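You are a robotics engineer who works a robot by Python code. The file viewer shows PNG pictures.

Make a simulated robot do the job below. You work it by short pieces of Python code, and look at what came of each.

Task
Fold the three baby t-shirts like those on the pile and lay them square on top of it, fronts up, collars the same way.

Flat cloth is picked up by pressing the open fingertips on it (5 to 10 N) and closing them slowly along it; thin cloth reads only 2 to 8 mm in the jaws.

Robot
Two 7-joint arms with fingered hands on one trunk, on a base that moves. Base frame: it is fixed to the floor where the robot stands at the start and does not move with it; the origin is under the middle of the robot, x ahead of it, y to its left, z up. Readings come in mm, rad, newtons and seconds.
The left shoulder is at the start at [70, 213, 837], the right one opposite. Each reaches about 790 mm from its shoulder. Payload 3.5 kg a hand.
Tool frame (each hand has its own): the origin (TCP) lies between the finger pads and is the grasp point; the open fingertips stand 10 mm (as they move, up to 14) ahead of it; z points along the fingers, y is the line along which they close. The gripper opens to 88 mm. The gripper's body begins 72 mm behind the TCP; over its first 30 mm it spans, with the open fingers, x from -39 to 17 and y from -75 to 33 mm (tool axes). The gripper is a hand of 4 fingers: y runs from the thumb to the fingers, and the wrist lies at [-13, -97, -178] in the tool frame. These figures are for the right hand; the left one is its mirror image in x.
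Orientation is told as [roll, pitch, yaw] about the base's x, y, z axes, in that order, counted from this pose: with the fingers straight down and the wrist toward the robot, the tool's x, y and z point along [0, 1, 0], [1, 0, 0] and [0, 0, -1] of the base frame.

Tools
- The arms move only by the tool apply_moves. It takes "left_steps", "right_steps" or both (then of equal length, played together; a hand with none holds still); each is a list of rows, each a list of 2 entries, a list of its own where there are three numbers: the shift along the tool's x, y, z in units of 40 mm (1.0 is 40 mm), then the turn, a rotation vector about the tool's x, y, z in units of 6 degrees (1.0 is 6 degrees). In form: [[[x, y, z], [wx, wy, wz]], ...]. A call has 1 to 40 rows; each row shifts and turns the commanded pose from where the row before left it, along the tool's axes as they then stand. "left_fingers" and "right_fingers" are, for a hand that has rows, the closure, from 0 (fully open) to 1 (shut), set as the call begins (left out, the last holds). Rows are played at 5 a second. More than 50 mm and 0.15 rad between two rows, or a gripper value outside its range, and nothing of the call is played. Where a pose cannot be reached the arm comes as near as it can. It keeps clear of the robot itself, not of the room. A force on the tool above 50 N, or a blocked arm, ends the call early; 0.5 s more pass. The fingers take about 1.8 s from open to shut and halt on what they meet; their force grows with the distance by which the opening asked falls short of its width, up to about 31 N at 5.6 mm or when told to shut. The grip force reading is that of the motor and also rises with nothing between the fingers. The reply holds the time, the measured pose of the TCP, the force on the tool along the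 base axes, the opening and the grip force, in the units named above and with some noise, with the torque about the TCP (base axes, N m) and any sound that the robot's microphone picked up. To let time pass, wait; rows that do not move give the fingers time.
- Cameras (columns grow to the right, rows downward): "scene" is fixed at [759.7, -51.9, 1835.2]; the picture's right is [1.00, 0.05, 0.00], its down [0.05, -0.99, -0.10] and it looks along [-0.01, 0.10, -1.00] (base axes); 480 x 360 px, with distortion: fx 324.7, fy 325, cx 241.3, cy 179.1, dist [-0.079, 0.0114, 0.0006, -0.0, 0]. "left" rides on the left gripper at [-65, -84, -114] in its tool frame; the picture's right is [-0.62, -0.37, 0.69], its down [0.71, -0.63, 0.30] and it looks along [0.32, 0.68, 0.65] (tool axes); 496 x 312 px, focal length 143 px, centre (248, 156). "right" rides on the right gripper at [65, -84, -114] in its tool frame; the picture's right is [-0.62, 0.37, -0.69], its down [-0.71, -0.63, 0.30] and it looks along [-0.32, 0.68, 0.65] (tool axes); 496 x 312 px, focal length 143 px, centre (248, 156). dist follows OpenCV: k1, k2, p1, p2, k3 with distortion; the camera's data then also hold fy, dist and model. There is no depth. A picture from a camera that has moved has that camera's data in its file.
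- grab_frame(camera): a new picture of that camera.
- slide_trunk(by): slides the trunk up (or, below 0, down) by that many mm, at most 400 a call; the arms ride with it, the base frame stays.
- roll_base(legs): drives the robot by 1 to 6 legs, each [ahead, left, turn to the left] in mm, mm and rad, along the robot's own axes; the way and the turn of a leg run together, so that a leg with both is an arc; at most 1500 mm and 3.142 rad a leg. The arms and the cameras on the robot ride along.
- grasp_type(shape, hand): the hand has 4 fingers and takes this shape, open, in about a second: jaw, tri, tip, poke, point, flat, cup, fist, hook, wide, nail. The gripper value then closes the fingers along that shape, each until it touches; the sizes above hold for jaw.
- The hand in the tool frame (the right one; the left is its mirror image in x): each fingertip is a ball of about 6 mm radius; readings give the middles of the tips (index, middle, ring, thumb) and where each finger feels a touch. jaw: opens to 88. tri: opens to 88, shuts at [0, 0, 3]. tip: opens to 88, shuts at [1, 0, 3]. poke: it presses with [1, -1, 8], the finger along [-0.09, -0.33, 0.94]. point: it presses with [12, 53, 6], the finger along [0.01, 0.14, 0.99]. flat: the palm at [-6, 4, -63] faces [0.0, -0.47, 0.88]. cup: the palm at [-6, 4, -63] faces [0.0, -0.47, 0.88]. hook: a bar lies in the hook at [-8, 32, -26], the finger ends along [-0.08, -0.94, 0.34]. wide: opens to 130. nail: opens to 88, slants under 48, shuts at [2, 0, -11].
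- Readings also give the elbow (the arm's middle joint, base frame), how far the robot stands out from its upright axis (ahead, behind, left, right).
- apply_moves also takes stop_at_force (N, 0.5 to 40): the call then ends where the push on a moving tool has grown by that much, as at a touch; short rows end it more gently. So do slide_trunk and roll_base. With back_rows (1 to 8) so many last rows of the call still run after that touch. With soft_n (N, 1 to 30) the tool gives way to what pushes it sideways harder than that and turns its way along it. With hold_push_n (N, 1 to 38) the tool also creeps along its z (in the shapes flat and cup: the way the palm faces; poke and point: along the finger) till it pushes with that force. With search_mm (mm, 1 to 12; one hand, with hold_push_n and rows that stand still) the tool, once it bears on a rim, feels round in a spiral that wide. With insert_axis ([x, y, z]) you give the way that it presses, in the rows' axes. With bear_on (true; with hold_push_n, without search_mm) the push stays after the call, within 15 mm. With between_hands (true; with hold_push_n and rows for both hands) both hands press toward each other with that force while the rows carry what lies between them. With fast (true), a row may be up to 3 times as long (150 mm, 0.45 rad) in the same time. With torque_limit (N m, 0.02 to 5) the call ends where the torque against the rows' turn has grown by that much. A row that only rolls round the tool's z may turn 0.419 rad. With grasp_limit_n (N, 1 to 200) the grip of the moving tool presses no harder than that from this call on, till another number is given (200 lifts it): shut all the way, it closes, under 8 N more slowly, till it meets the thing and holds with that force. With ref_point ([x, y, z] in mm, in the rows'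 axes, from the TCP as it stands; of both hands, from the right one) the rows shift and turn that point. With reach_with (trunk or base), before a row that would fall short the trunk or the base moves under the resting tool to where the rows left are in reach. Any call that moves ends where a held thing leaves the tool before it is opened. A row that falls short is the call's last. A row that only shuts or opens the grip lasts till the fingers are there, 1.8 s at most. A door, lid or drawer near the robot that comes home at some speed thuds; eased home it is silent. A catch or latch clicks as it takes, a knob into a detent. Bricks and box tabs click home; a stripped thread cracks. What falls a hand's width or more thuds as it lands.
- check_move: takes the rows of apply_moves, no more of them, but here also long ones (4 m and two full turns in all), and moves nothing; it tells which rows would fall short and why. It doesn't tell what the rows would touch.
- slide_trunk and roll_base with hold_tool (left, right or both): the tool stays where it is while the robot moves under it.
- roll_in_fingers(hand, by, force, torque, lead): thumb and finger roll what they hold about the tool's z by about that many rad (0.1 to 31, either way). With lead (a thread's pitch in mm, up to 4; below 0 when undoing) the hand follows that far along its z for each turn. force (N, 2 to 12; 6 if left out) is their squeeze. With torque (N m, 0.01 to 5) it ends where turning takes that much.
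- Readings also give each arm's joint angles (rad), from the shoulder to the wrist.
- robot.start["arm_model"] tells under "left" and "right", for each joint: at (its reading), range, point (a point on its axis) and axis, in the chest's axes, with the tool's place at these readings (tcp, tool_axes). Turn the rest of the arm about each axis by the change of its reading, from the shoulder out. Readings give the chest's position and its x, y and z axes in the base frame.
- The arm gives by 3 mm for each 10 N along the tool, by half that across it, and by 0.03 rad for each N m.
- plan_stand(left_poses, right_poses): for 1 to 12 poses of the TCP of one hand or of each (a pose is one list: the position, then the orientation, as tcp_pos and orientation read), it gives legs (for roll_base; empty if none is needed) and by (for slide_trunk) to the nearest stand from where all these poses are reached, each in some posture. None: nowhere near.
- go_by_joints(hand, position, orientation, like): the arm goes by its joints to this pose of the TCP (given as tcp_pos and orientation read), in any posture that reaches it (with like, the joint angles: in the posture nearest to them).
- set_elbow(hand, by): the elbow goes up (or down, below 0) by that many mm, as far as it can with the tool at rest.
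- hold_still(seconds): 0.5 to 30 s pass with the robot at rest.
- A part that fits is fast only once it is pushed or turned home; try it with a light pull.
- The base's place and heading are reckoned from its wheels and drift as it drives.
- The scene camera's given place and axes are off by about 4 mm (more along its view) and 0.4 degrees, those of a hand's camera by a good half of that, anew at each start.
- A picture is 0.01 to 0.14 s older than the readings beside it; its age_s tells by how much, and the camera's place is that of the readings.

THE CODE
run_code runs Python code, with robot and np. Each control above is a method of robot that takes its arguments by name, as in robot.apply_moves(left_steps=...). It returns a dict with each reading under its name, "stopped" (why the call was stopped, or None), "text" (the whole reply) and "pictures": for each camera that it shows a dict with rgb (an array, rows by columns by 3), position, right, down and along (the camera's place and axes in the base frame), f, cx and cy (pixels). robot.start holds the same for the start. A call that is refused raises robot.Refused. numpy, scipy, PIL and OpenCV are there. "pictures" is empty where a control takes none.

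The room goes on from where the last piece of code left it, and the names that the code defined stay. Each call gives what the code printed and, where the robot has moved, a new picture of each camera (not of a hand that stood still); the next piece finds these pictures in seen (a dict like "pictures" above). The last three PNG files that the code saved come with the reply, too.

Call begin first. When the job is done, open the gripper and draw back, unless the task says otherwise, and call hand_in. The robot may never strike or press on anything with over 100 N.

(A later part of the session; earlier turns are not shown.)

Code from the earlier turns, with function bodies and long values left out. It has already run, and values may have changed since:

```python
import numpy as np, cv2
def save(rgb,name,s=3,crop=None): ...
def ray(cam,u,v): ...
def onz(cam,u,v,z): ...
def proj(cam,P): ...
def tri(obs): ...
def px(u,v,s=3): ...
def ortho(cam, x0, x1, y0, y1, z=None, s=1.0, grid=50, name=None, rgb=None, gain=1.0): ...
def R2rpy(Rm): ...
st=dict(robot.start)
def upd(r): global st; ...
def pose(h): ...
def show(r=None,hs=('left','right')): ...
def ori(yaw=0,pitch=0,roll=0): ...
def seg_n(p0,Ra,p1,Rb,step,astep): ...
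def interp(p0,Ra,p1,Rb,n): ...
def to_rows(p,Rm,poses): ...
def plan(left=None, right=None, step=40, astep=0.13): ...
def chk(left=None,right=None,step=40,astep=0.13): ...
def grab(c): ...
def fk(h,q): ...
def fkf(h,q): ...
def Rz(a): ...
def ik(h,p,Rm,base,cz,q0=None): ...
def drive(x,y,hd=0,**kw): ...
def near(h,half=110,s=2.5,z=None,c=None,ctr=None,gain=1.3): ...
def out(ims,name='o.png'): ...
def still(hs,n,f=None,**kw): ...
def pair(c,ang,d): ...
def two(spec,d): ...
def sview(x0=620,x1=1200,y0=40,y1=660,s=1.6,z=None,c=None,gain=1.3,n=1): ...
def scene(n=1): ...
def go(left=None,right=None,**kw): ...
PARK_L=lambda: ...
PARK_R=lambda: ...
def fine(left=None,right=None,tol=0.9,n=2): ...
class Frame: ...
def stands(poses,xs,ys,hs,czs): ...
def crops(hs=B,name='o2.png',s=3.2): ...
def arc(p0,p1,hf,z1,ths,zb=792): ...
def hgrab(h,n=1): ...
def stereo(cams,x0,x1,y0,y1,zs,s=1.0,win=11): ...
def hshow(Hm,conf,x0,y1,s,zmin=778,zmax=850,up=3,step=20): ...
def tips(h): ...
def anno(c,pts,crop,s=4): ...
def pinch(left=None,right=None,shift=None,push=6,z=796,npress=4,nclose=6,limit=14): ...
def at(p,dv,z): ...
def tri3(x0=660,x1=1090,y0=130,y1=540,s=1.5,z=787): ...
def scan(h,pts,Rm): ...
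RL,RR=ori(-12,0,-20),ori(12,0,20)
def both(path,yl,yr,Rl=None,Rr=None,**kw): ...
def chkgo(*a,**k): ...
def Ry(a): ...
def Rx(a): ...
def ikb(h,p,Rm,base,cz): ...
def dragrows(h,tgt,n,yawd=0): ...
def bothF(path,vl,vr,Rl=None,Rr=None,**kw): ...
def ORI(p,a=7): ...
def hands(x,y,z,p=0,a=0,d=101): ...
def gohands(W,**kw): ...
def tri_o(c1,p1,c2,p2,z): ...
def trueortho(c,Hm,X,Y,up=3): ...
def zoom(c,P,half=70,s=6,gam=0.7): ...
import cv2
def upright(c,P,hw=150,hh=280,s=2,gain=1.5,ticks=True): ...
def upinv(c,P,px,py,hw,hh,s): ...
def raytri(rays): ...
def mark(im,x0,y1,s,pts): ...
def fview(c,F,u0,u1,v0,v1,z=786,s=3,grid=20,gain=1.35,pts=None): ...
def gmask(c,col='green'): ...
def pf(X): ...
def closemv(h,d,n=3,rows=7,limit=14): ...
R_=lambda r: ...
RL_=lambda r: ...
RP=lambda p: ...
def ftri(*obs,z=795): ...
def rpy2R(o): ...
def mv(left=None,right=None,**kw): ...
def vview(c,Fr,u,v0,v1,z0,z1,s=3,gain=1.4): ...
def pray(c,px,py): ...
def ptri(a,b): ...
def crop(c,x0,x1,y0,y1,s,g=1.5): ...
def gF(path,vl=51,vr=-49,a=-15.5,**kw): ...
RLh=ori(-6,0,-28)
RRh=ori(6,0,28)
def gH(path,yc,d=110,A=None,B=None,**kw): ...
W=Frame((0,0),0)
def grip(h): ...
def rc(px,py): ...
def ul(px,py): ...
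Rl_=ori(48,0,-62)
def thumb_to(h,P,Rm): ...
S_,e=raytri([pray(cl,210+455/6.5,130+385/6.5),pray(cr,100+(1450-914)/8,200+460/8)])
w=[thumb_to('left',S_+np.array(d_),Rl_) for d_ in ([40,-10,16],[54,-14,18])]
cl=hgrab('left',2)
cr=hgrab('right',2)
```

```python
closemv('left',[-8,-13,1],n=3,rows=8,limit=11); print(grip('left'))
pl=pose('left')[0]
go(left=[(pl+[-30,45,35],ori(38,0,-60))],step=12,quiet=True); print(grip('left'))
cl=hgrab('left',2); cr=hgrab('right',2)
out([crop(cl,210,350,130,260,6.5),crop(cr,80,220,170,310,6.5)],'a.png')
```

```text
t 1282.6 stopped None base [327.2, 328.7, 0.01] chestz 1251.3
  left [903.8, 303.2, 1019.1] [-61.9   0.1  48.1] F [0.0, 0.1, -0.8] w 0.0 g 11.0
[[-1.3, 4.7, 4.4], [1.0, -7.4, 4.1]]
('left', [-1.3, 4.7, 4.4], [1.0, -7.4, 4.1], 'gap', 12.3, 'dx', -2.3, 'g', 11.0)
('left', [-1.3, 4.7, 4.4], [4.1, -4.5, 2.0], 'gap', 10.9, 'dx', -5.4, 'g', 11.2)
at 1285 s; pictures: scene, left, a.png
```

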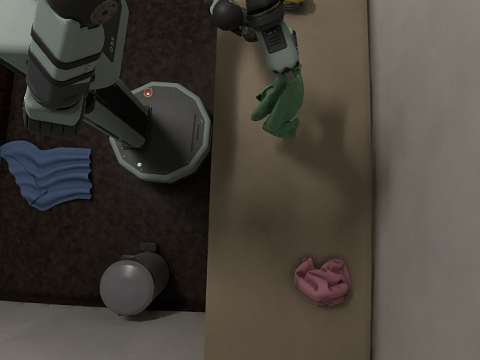

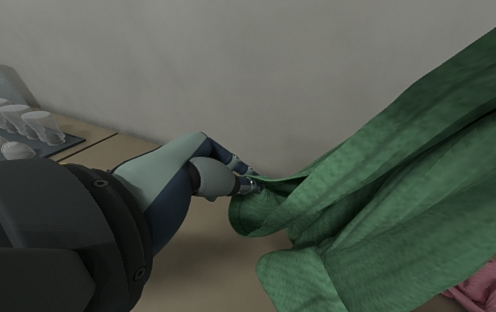

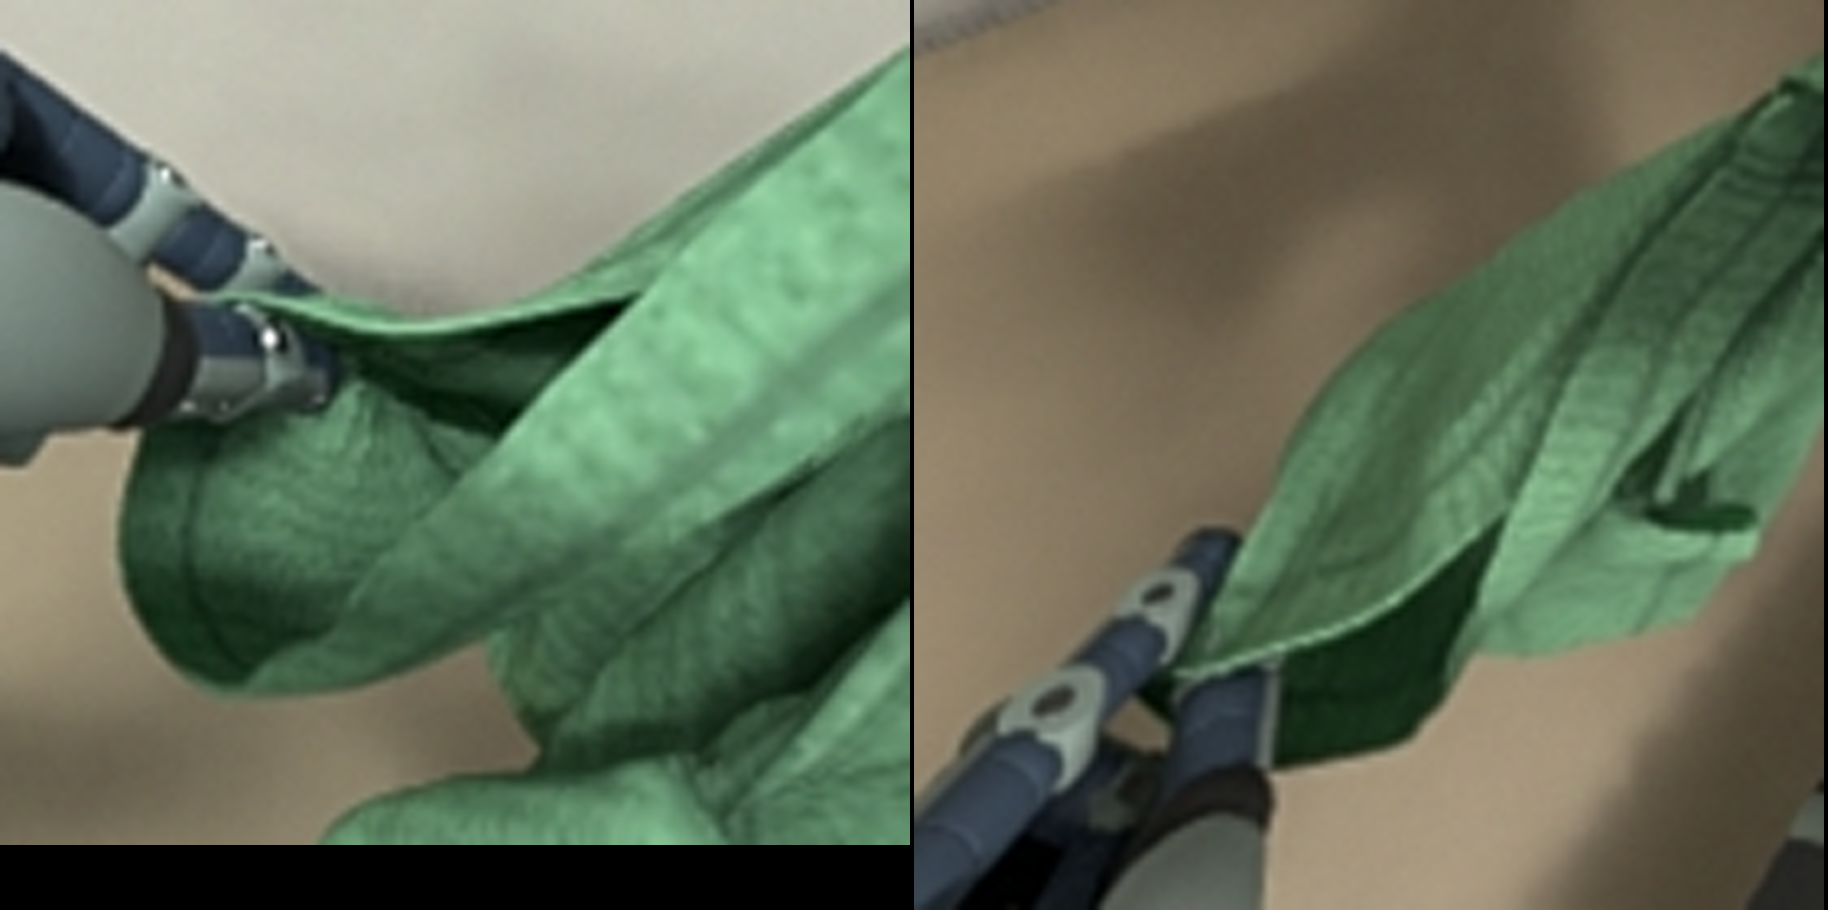

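```python
still(('left',),4,f=0.995); print(grip('left'),st['left_width'])
still(('left',),4); print(grip('left'),st['left_width'])
cl=hgrab('left',1); cr=hgrab('right',1)
out([crop(cl,210,350,130,260,6.5),crop(cr,80,220,170,310,6.5)],'a.png')
```

```text
('left', [-1.3, 4.7, 4.4], [4.1, -4.5, 2.0], 'gap', 10.9, 'dx', -5.4, 'g', 11.3) 0.0
('left', [-1.3, 4.7, 4.4], [4.1, -4.5, 2.0], 'gap', 10.9, 'dx', -5.4, 'g', 10.8) 0.0
at 1288 s; pictures: scene, a.png
```

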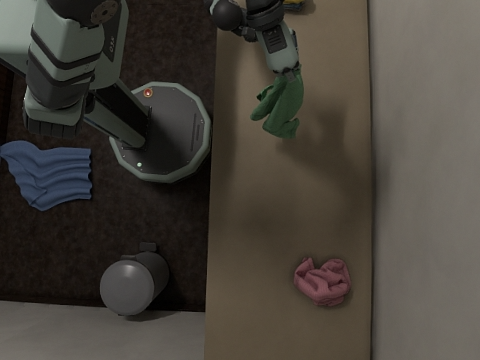

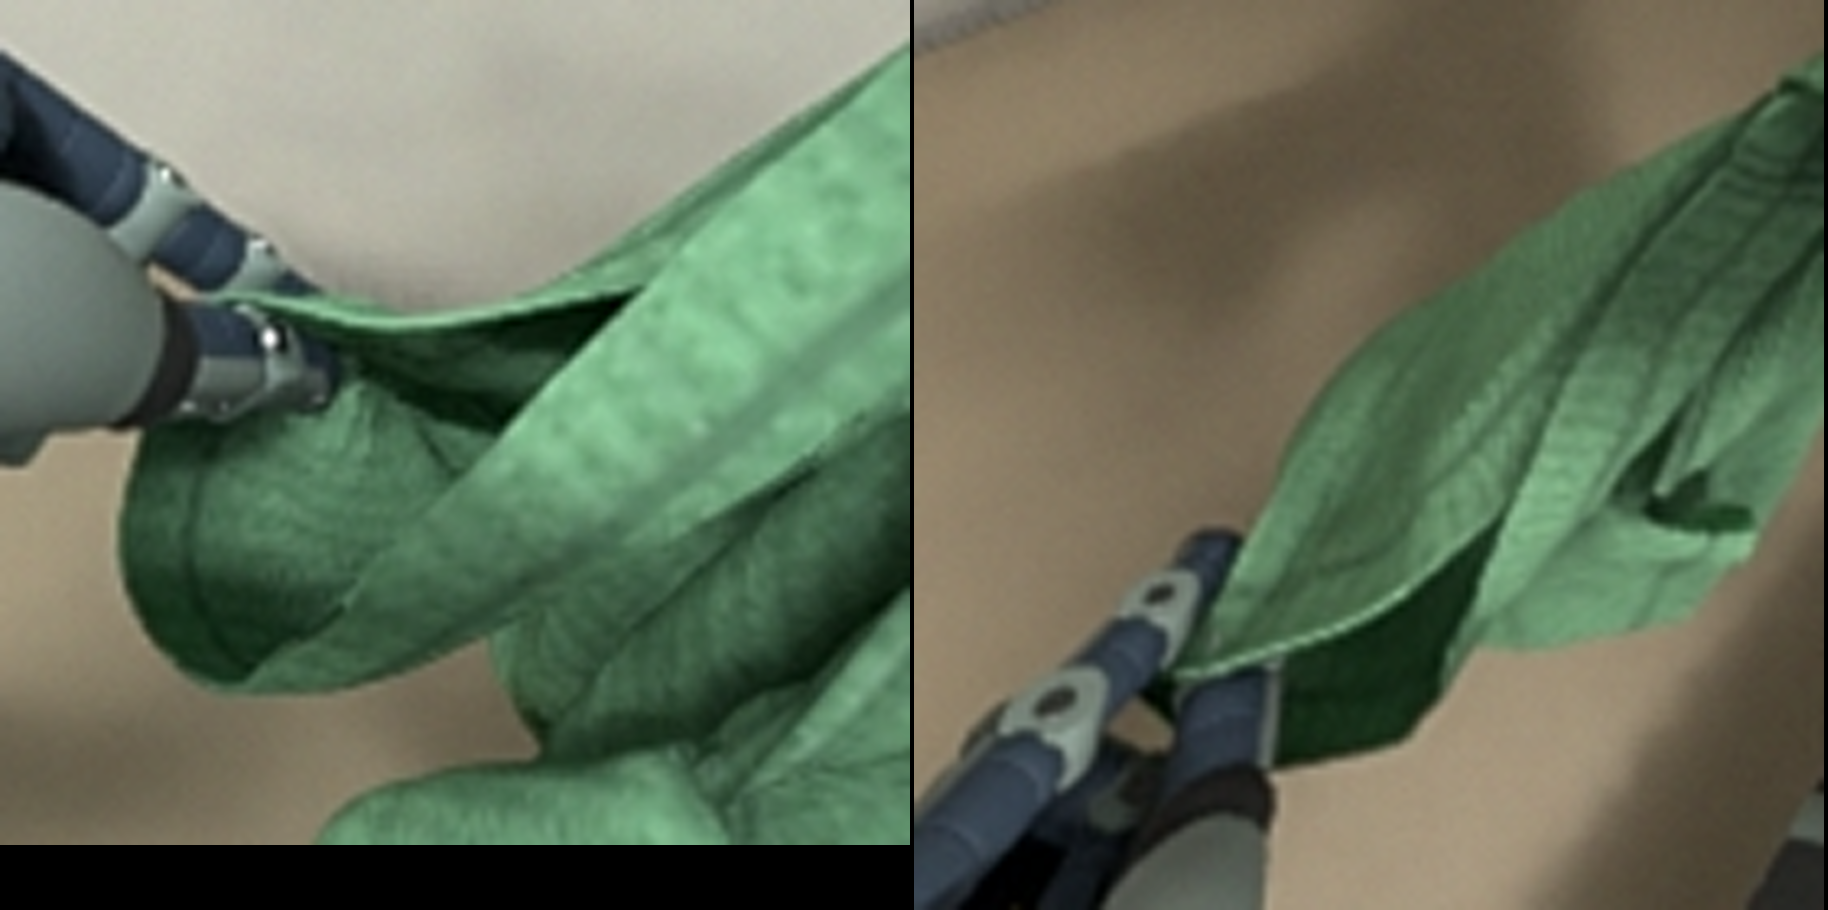

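```python
still(('left',),2,f=1.0,grasp_limit_n=7); print(grip('left'))
go(left=[(np.array([845,400,1120.]),ori(15,0,-52)),(np.array([800,432,1200.]),ori(-6,0,-28))],right=[(np.array([825,235,1212.]),ori(-30,0,22)),(np.array([800,226,1200.]),ori(6,0,28))],step=18,astep=0.1,quiet=True); show()
print(grip('left'),st['right_fingertips'])
cl=hgrab('left',1); cr=hgrab('right',1)
out([cv2.resize(cl['rgb'],None,fx=2,fy=2),cv2.resize(cr['rgb'],None,fx=2,fy=2)],'c.png')
```

```text
('left', [-3.0, 3.7, 4.3], [4.5, -5.5, 3.8], 'gap', 11.9, 'dx', -7.5, 'g', 7.1)
t 1293.1 stopped None base [327.2, 328.7, 0.01] chestz 1247.0
  left [799.4, 431.6, 1200.0] [-28.    0.2  -6.1] F [0.1, -0.2, -0.1] w 0.0 g 6.8
  right [800.1, 226.8, 1198.5] [28.   0.1  5.6] F [0.6, 0.6, -0.7] w 0.1 g 11.0
('left', [-3.5, -1.3, 1.5], [6.0, -2.9, 3.0], 'gap', 9.7, 'dx', -9.5, 'g', 6.8) [[6.2, -2.8, 2.6], [-7.5, 4.5, 4.1], [-20.9, -3.3, -55.2], [0.0, -2.8, 1.8]]
at 1293 s; pictures: scene, right, left, c.png
```

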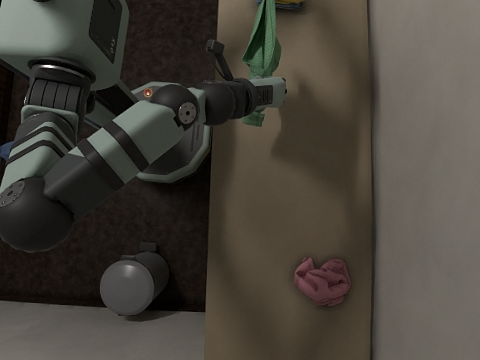

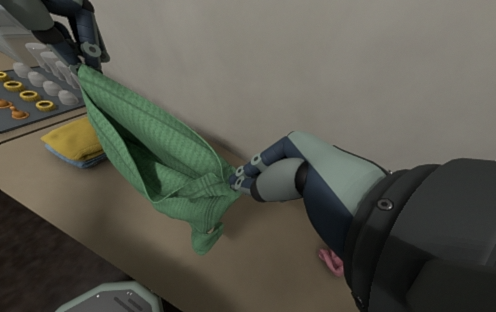

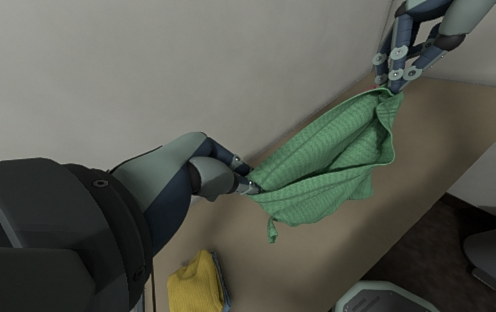

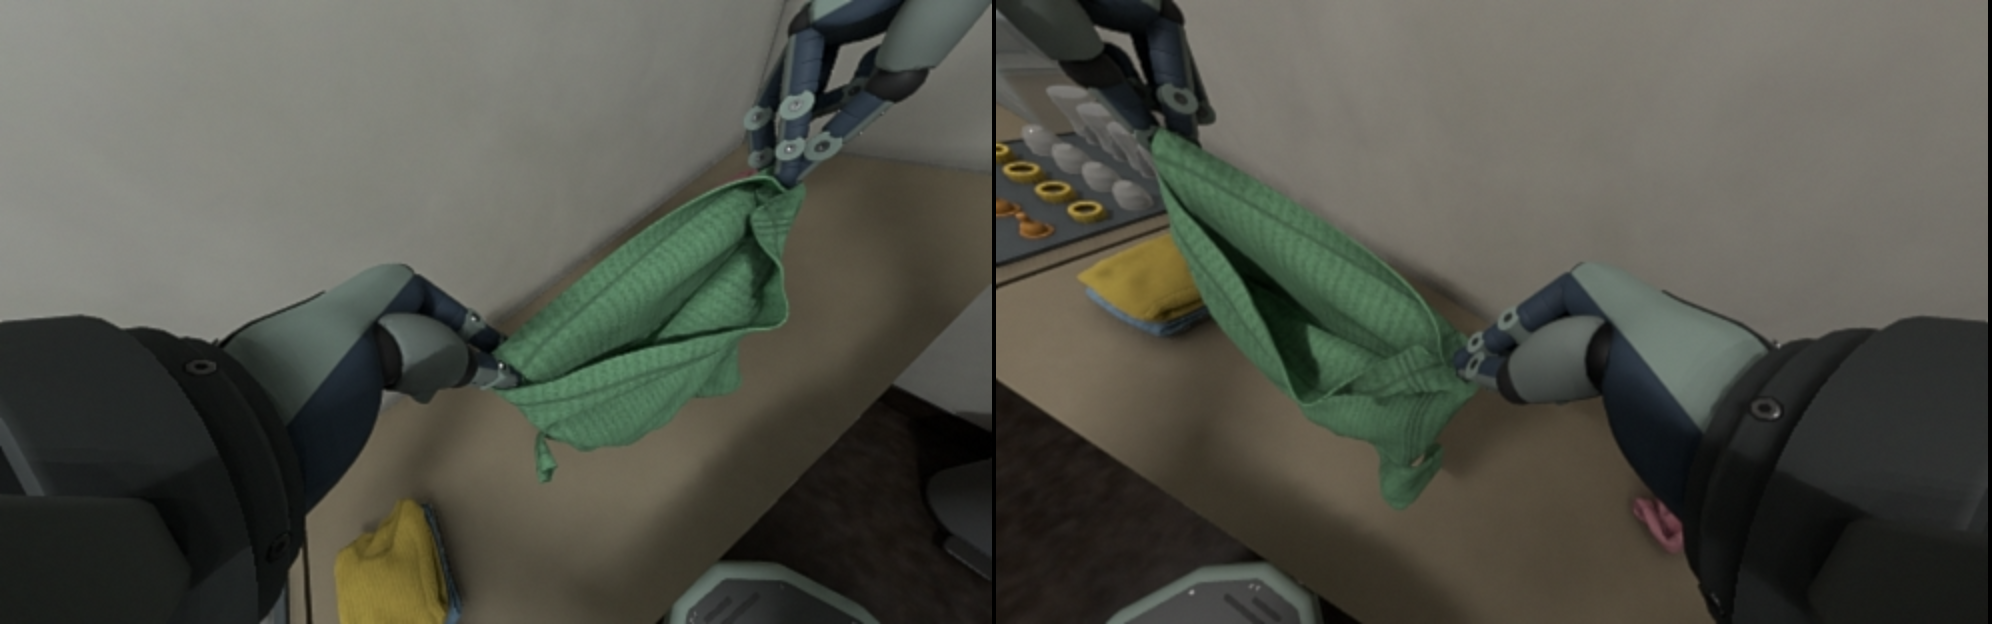

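```python
drive(185,329,0); print(grip('left'))
upd(robot.slide_trunk(by=-200)); print(grip('left')); show()
yc=329
gH([(690,880),(780,828)],yc,d=103,step=30,quiet=True); print(grip('left'))
drive(385,329,0); show(); print(grip('left'))
cl=hgrab('left',1); cr=hgrab('right',1)
out([cv2.resize(cl['rgb'],None,fx=2,fy=2),cv2.resize(cr['rgb'],None,fx=2,fy=2)],'c.png')
out([sview(560,1100,60,600,s=1.8,z=785)],'a.png')
```

```text
base [179.9, 328.2, 0.011] None
('left', [-3.5, -1.3, 1.5], [6.0, -2.9, 3.0], 'gap', 9.7, 'dx', -9.5, 'g', 7.2)
('left', [-3.5, -1.3, 1.5], [6.0, -2.9, 3.0], 'gap', 9.7, 'dx', -9.5, 'g', 7.0)
t 1299.6 stopped None base [179.9, 328.3, 0.011] chestz 1047.8
  left [654.3, 433.1, 1000.2] [-28.    0.2  -6. ] F [-0.1, -0.4, 0.4] w 0.0 g 7.0
  right [655.0, 226.8, 1001.1] [28.  -0.1  5.7] F [0.3, -0.3, 0.4] w 0.1 g 11.4
('left', [-3.5, -1.3, 1.5], [6.0, -2.9, 3.0], 'gap', 9.7, 'dx', -9.5, 'g', 6.8)
base [386.3, 327.2, 0.011] None
t 1304.7 stopped None base [386.3, 327.2, 0.011] chestz 1042.7
  left [985.2, 433.2, 828.4] [-28.   -0.2  -5.9] F [0.6, -0.2, -0.9] w 0.0 g 7.0
  right [985.2, 226.3, 827.5] [28.   0.   5.9] F [0.4, 1.0, -0.1] w 0.1 g 10.6
('left', [-3.5, -1.3, 1.5], [6.0, -2.9, 3.0], 'gap', 9.7, 'dx', -9.5, 'g', 7.0)
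at 1305 s; pictures: scene, right, left, c.png, a.png
```

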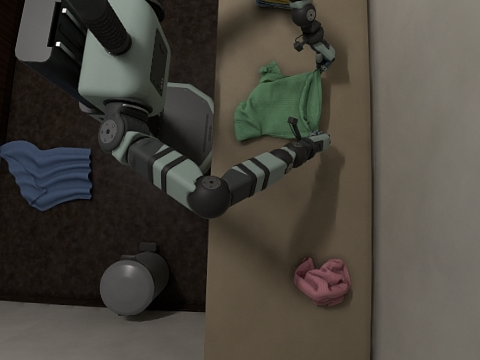

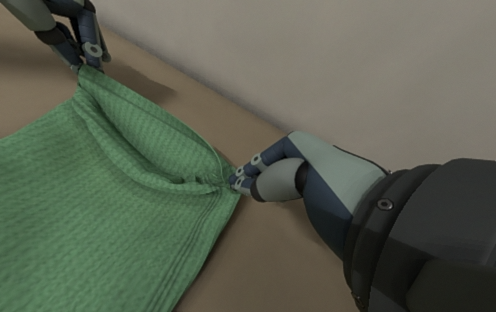

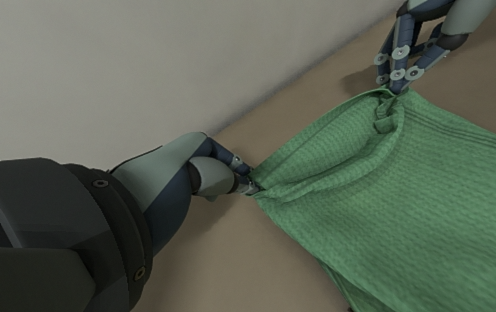

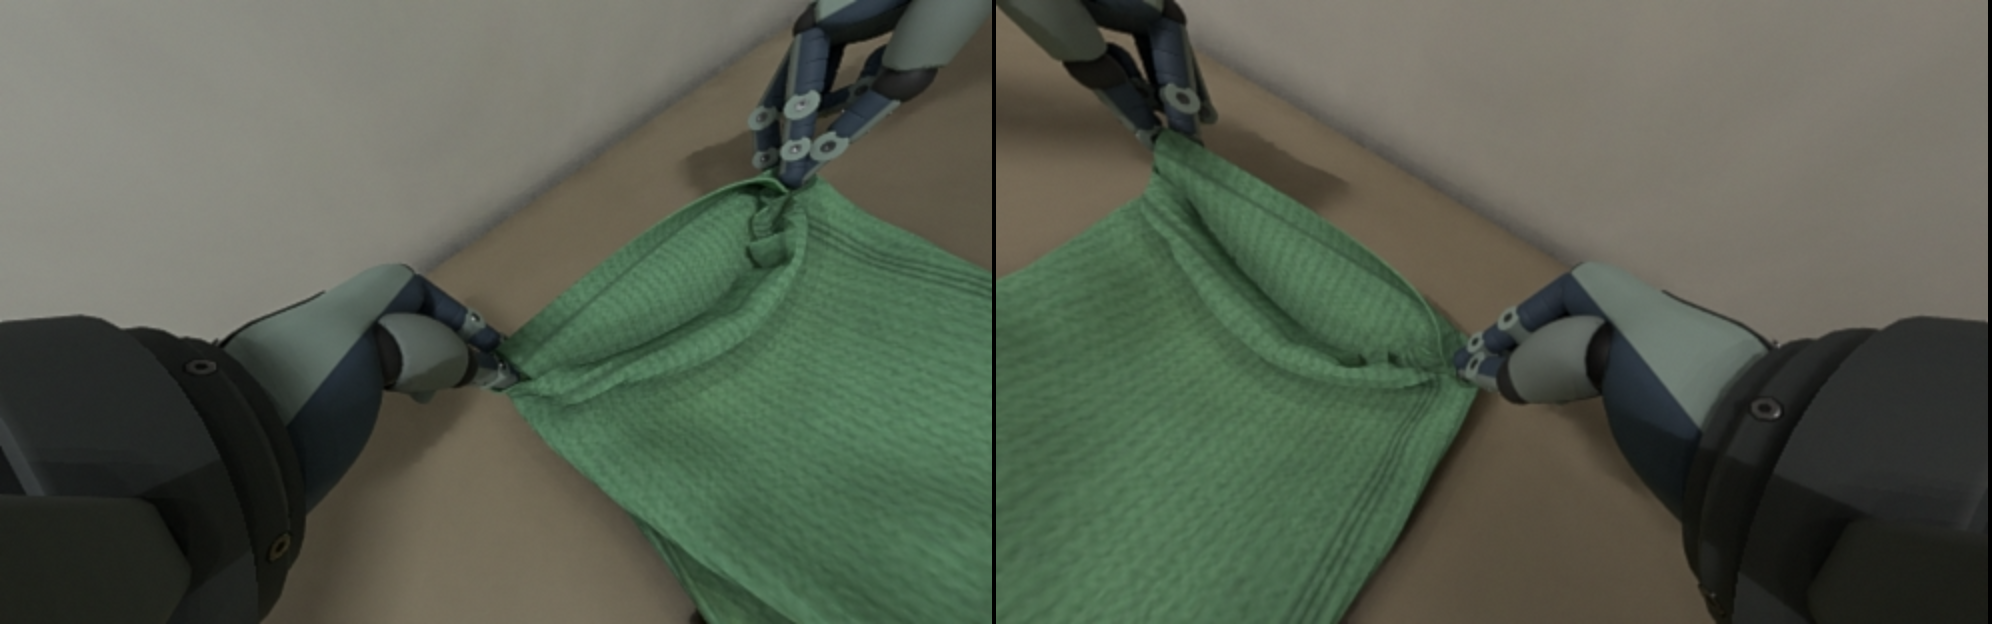

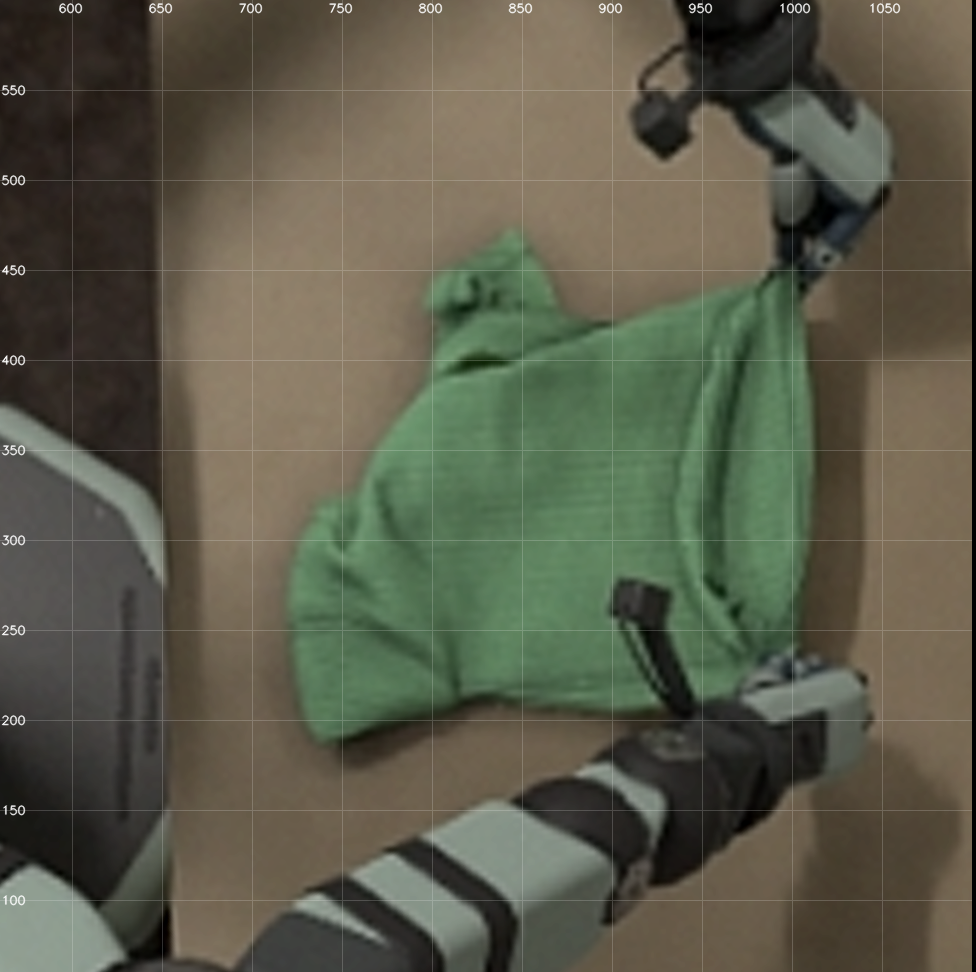

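```python
gH([(1000,812),(1012,801)],329,d=104,step=12,quiet=True)
still(('left','right'),4,f=0.7,grasp_limit_n=14)
go(left=[(np.array([1025,452,812.]),RLh),(np.array([1020,460,860.]),RLh)],right=[(np.array([1016,218,815.]),RRh),(np.array([1010,210,860.]),RRh)],step=15,quiet=True)
upd(robot.grasp_type(shape='tip',hand='right'))
go(left=[(np.array([1000,440,890.]),RL)],right=[(np.array([1000,215,890.]),RR)],step=25,lf=0.72,rf=0.74,quiet=True)
cl=hgrab('left',2); cr=hgrab('right',2)
out([fview(cl,W,860,1070,180,480,z=788,s=3.6),fview(cr,W,860,1070,180,480,z=788,s=3.6)],'a.png')
out([cv2.resize(cl['rgb'],None,fx=2,fy=2),cv2.resize(cr['rgb'],None,fx=2,fy=2)],'c.png')
```

```text
at 1314 s; pictures: scene, right, left, a.png, c.png
```

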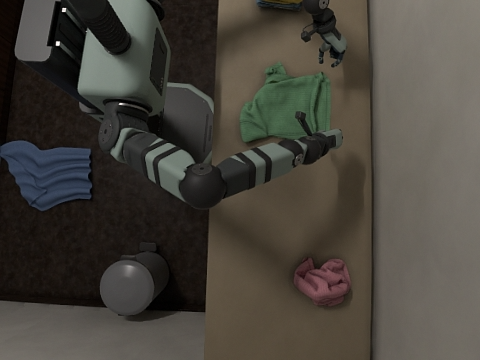

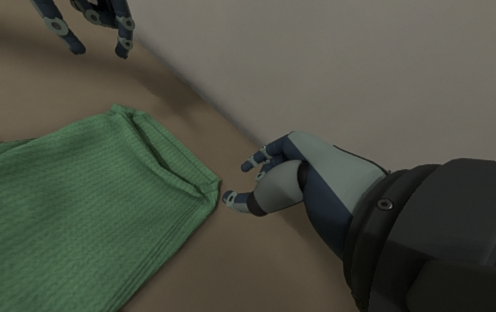

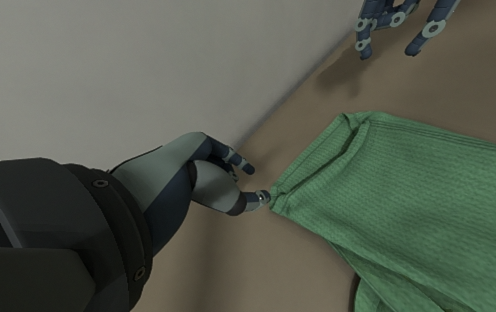

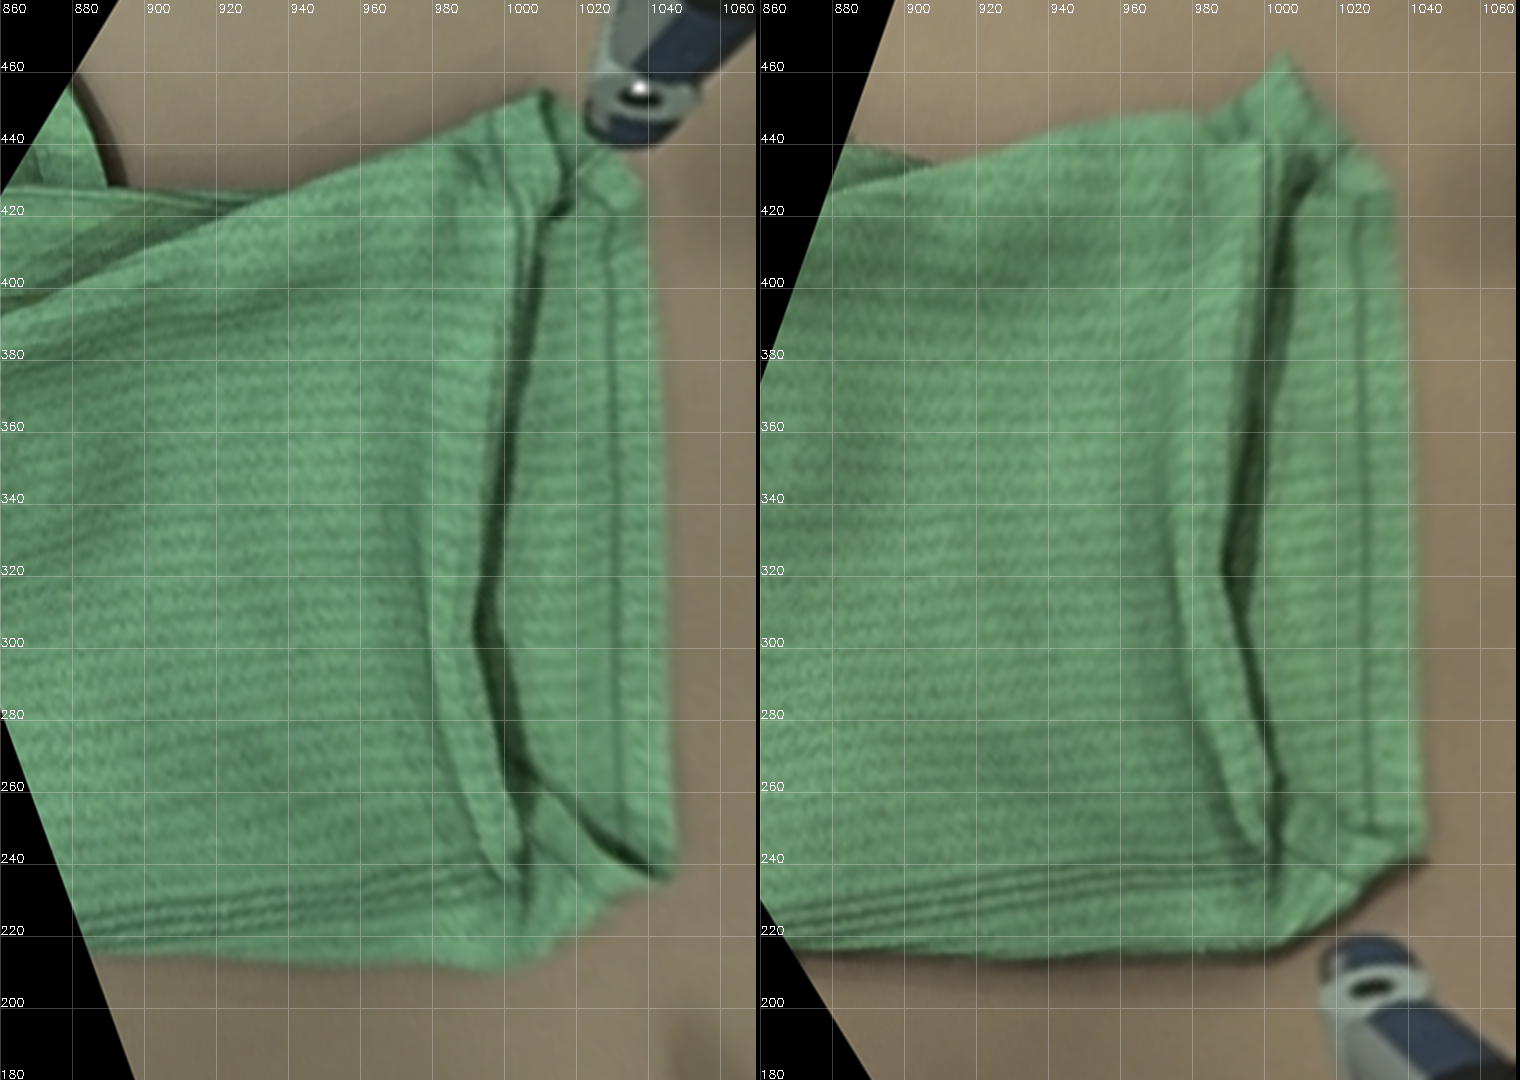

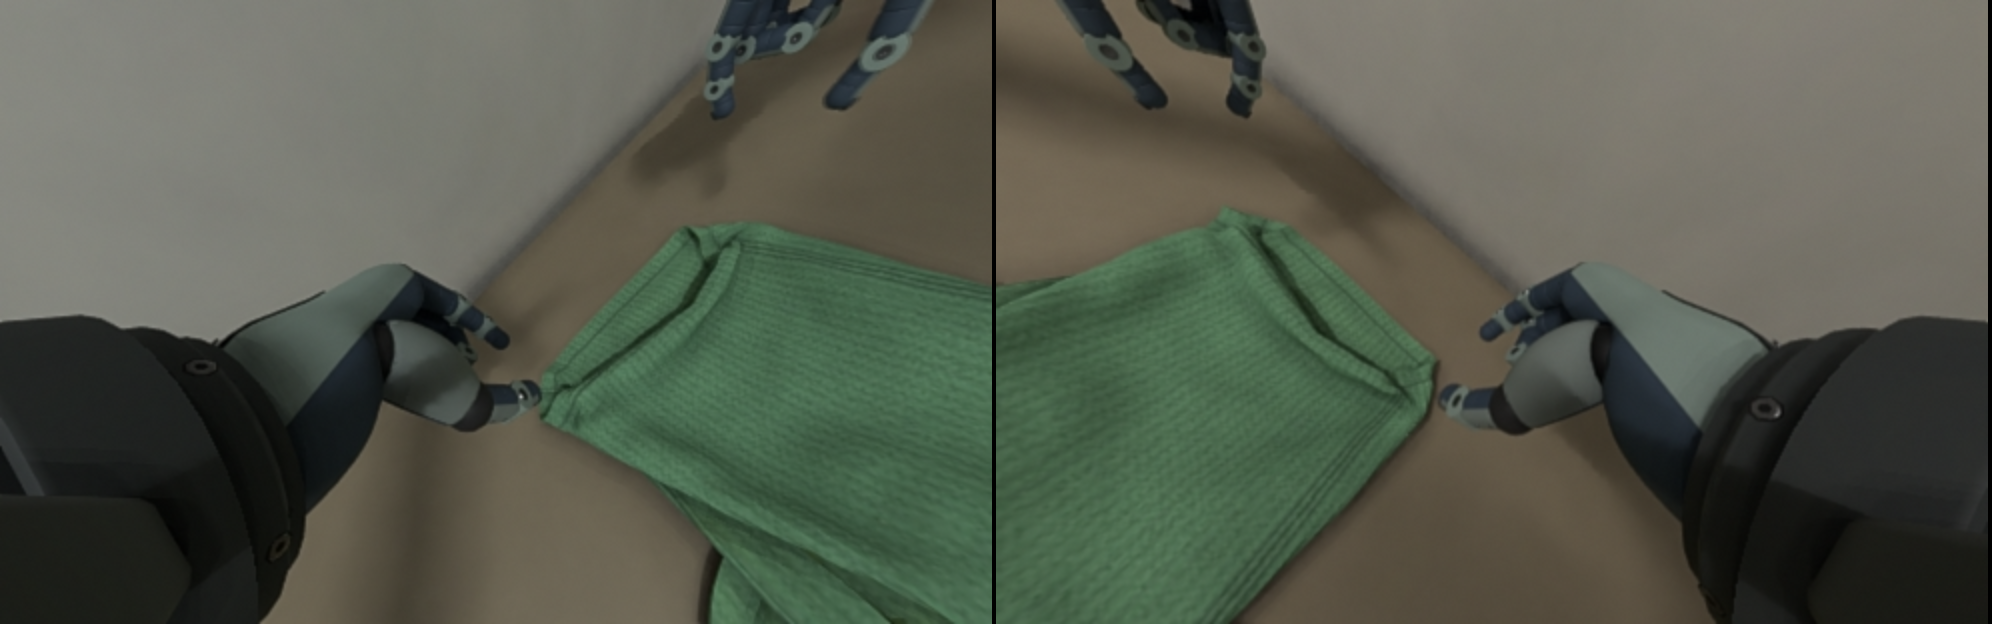

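```python
go(left=[(np.array([955,365,830.]),RL)],right=[(np.array([955,280,830.]),RR)],step=25,lf=0.95,rf=0.95,quiet=True)
go(left=[(np.array([955,365,795.]),RL)],right=[(np.array([955,280,795.]),RR)],step=10,quiet=True); show()
go(left=[(np.array([985,365,795.]),RL),(np.array([1015,365,798.]),RL),(np.array([1040,365,800.]),RL),(np.array([1030,400,860.]),RL)],right=[(np.array([985,280,795.]),RR),(np.array([1015,275,798.]),RR),(np.array([1040,270,800.]),RR),(np.array([1030,250,860.]),RR)],step=10,quiet=True)
go(left=[(np.array([1000,440,890.]),RL)],right=[(np.array([1000,215,890.]),RR)],step=25,lf=0.72,rf=0.74,quiet=True)
cl=hgrab('left',2); cr=hgrab('right',2)
out([fview(cl,W,880,1090,180,480,z=788,s=3.6),fview(cr,W,880,1090,180,480,z=788,s=3.6)],'a.png')
```

```text
t 1317.6 stopped None base [386.4, 327.1, 0.011] chestz 1051.7
  left [956.2, 365.4, 794.8] [-19.9  -0.3 -11.8] F [-0.8, 0.4, -0.4] w 2.5 g 0.0
  right [956.1, 282.9, 795.8] [19.9 -0.2 11.8] F [-0.3, -0.3, 0.2] w 3.4 g 0.0
at 1323 s; pictures: scene, right, left, a.png
```

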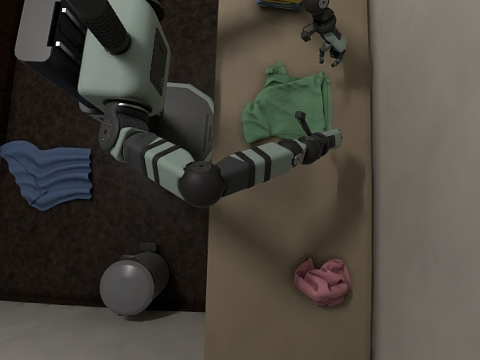

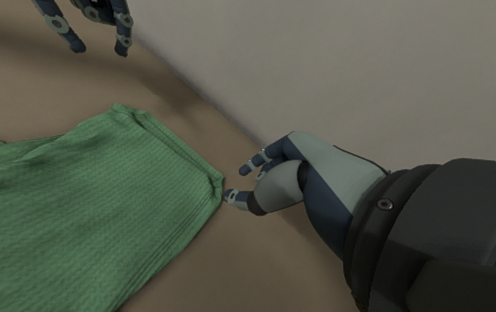

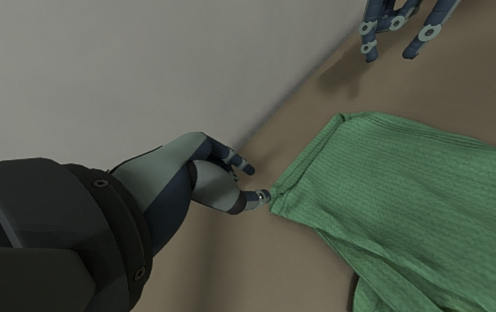

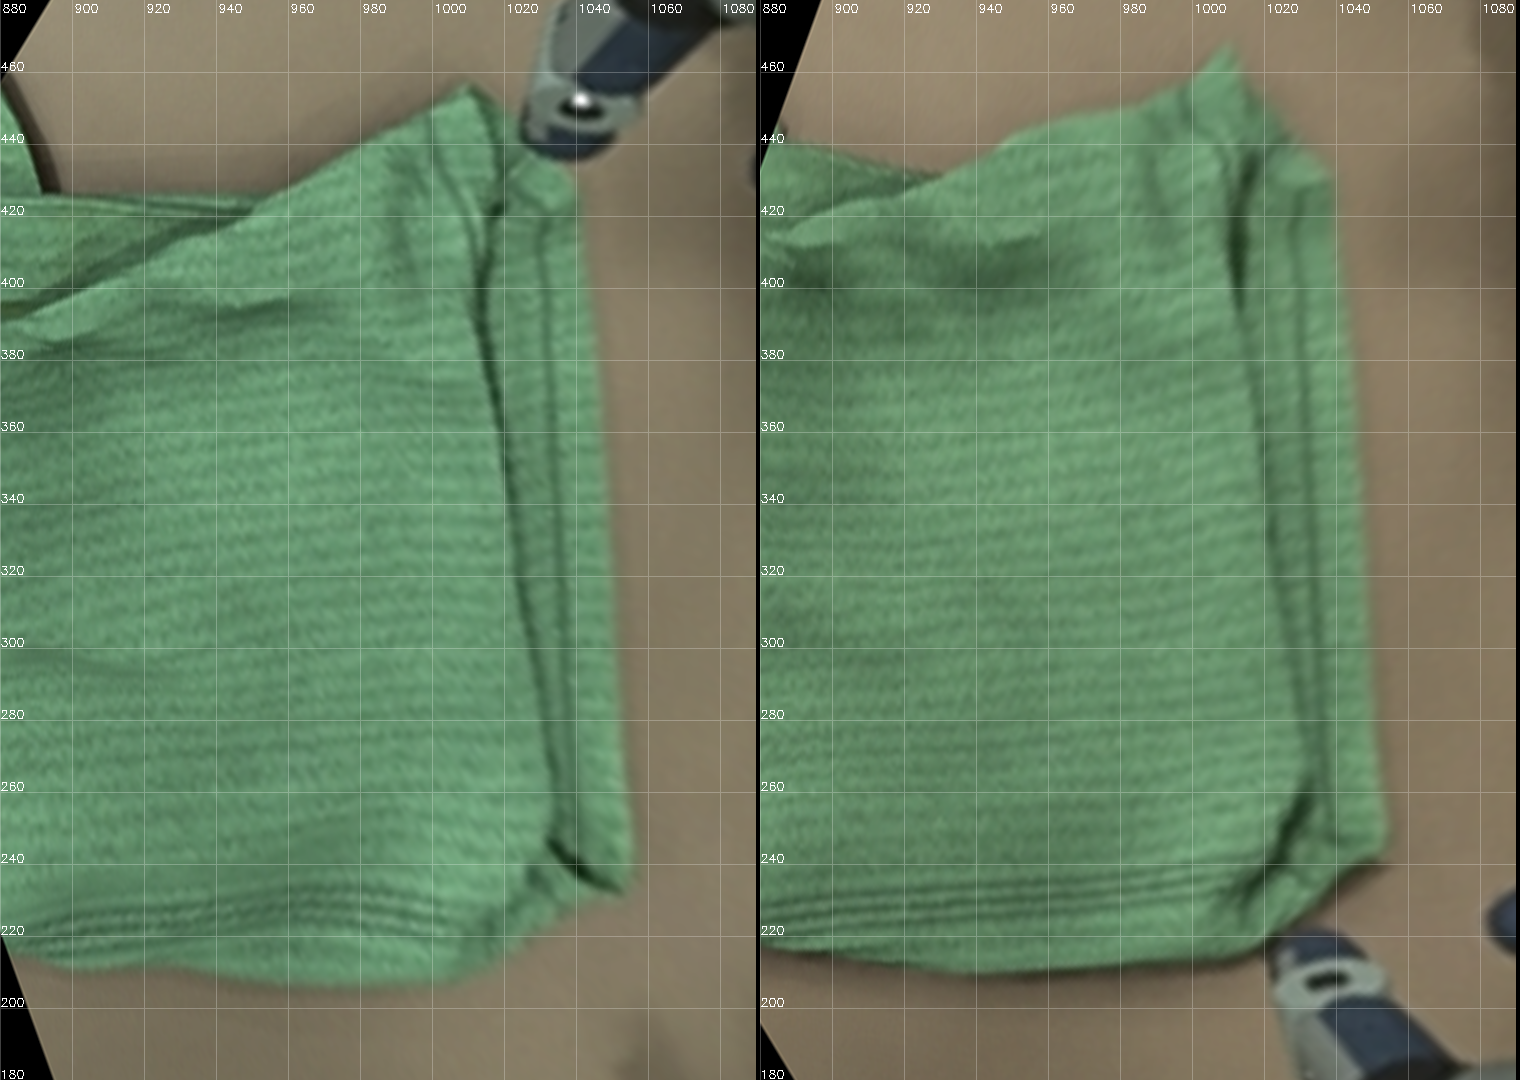

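```python
print(raytri([(np.array(cl['position']),(lambda d:d/np.linalg.norm(d))(np.array([985,228,788.])-cl['position'])),(np.array(cr['position']),(lambda d:d/np.linalg.norm(d))(np.array([980,234,788.])-cr['position']))]))
Rk=ori(80,0,5)
print(chk(right=[(np.array([995,232,830.]),Rk),(np.array([995,232,794.]),Rk)])['text'][:200])
go(right=[(np.array([995,232,830.]),Rk)],step=25,rf=0.74,quiet=True)
cl=hgrab('left',2); cr=hgrab('right',2)
out([fview(cl,W,940,1070,180,300,z=793,s=7,grid=10,pts=tips('right')),fview(cr,W,940,1070,180,300,z=793,s=7,grid=10,pts=tips('right'))],'a.png')
```

```text
(array([980.8, 233.7, 793.9]), [2.3, 2.3])
every row is in reach
right fingertips at the last pose, as now bent (base frame): [[997.0, 249.0, 791.0], [1004.0, 227.0, 833.0], [1018.0, 222.0, 840.0], [991.0, 215.0, 793.0]]
at 1326 s; pictures: scene, right, a.png
```

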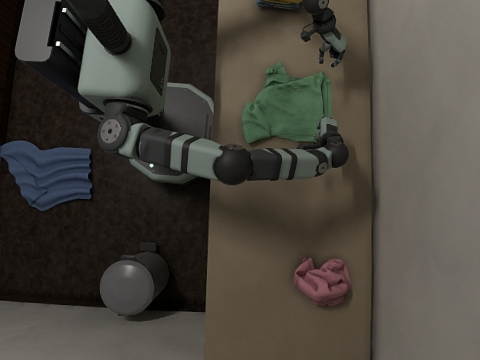

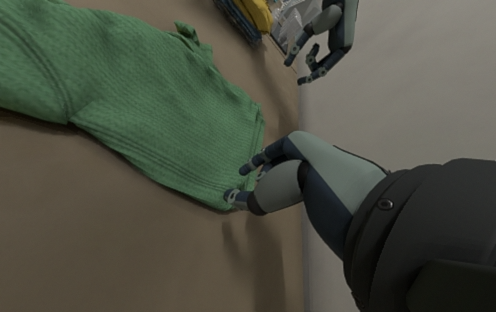

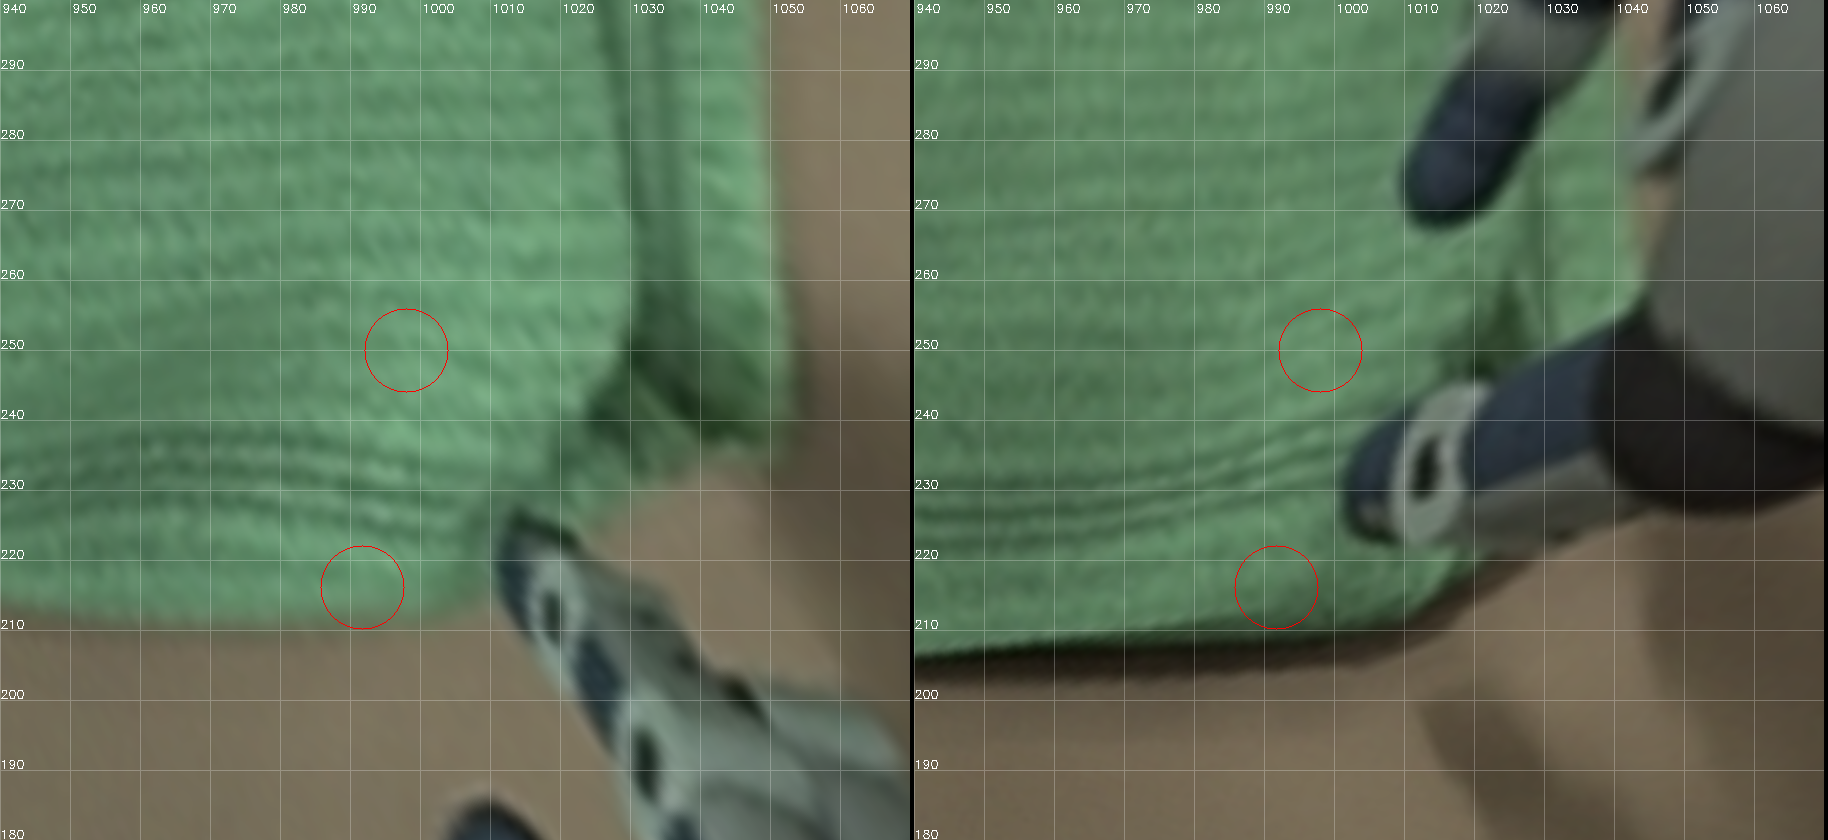

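```python
pinch(right=(np.array([997,232.]),Rk),push=4,z=793.5,limit=12)
go(right=[(np.array([997,225,860.]),Rk)],step=15,quiet=True); print(grip('right'))
cl=hgrab('left',2); cr=hgrab('right',2)
out([cv2.resize(cl['rgb'],None,fx=2,fy=2),cv2.resize(cr['rgb'],None,fx=2,fy=2)],'c.png')
out([upright(cl,pose('right')[0]-[0,0,30],hw=100,hh=70,s=6)],'a.png')
```

```text
t 1328.8 stopped None base [386.4, 327.1, 0.011] chestz 1044.9
  right [995.5, 233.0, 791.3] [ 4.7 -0.1 80. ] F [0.8, 0.0, 3.5] w 24.3 g 0.1
t 1330.5 stopped None base [386.4, 327.1, 0.011] chestz 1045.0
  right [997.3, 233.9, 792.0] [ 4.5 -0.2 80. ] F [0.0, 0.3, 5.2] w 0.4 g 11.2
[[[0.3, 7.3, 3.5], [0.1, -6.5, 3.8]]]
('right', [1.0, 5.0, 4.9], [-0.3, -6.4, 4.4], 'gap', 11.5, 'dx', 1.3, 'g', 12.1)
at 1333 s; pictures: scene, right, c.png, a.png
```

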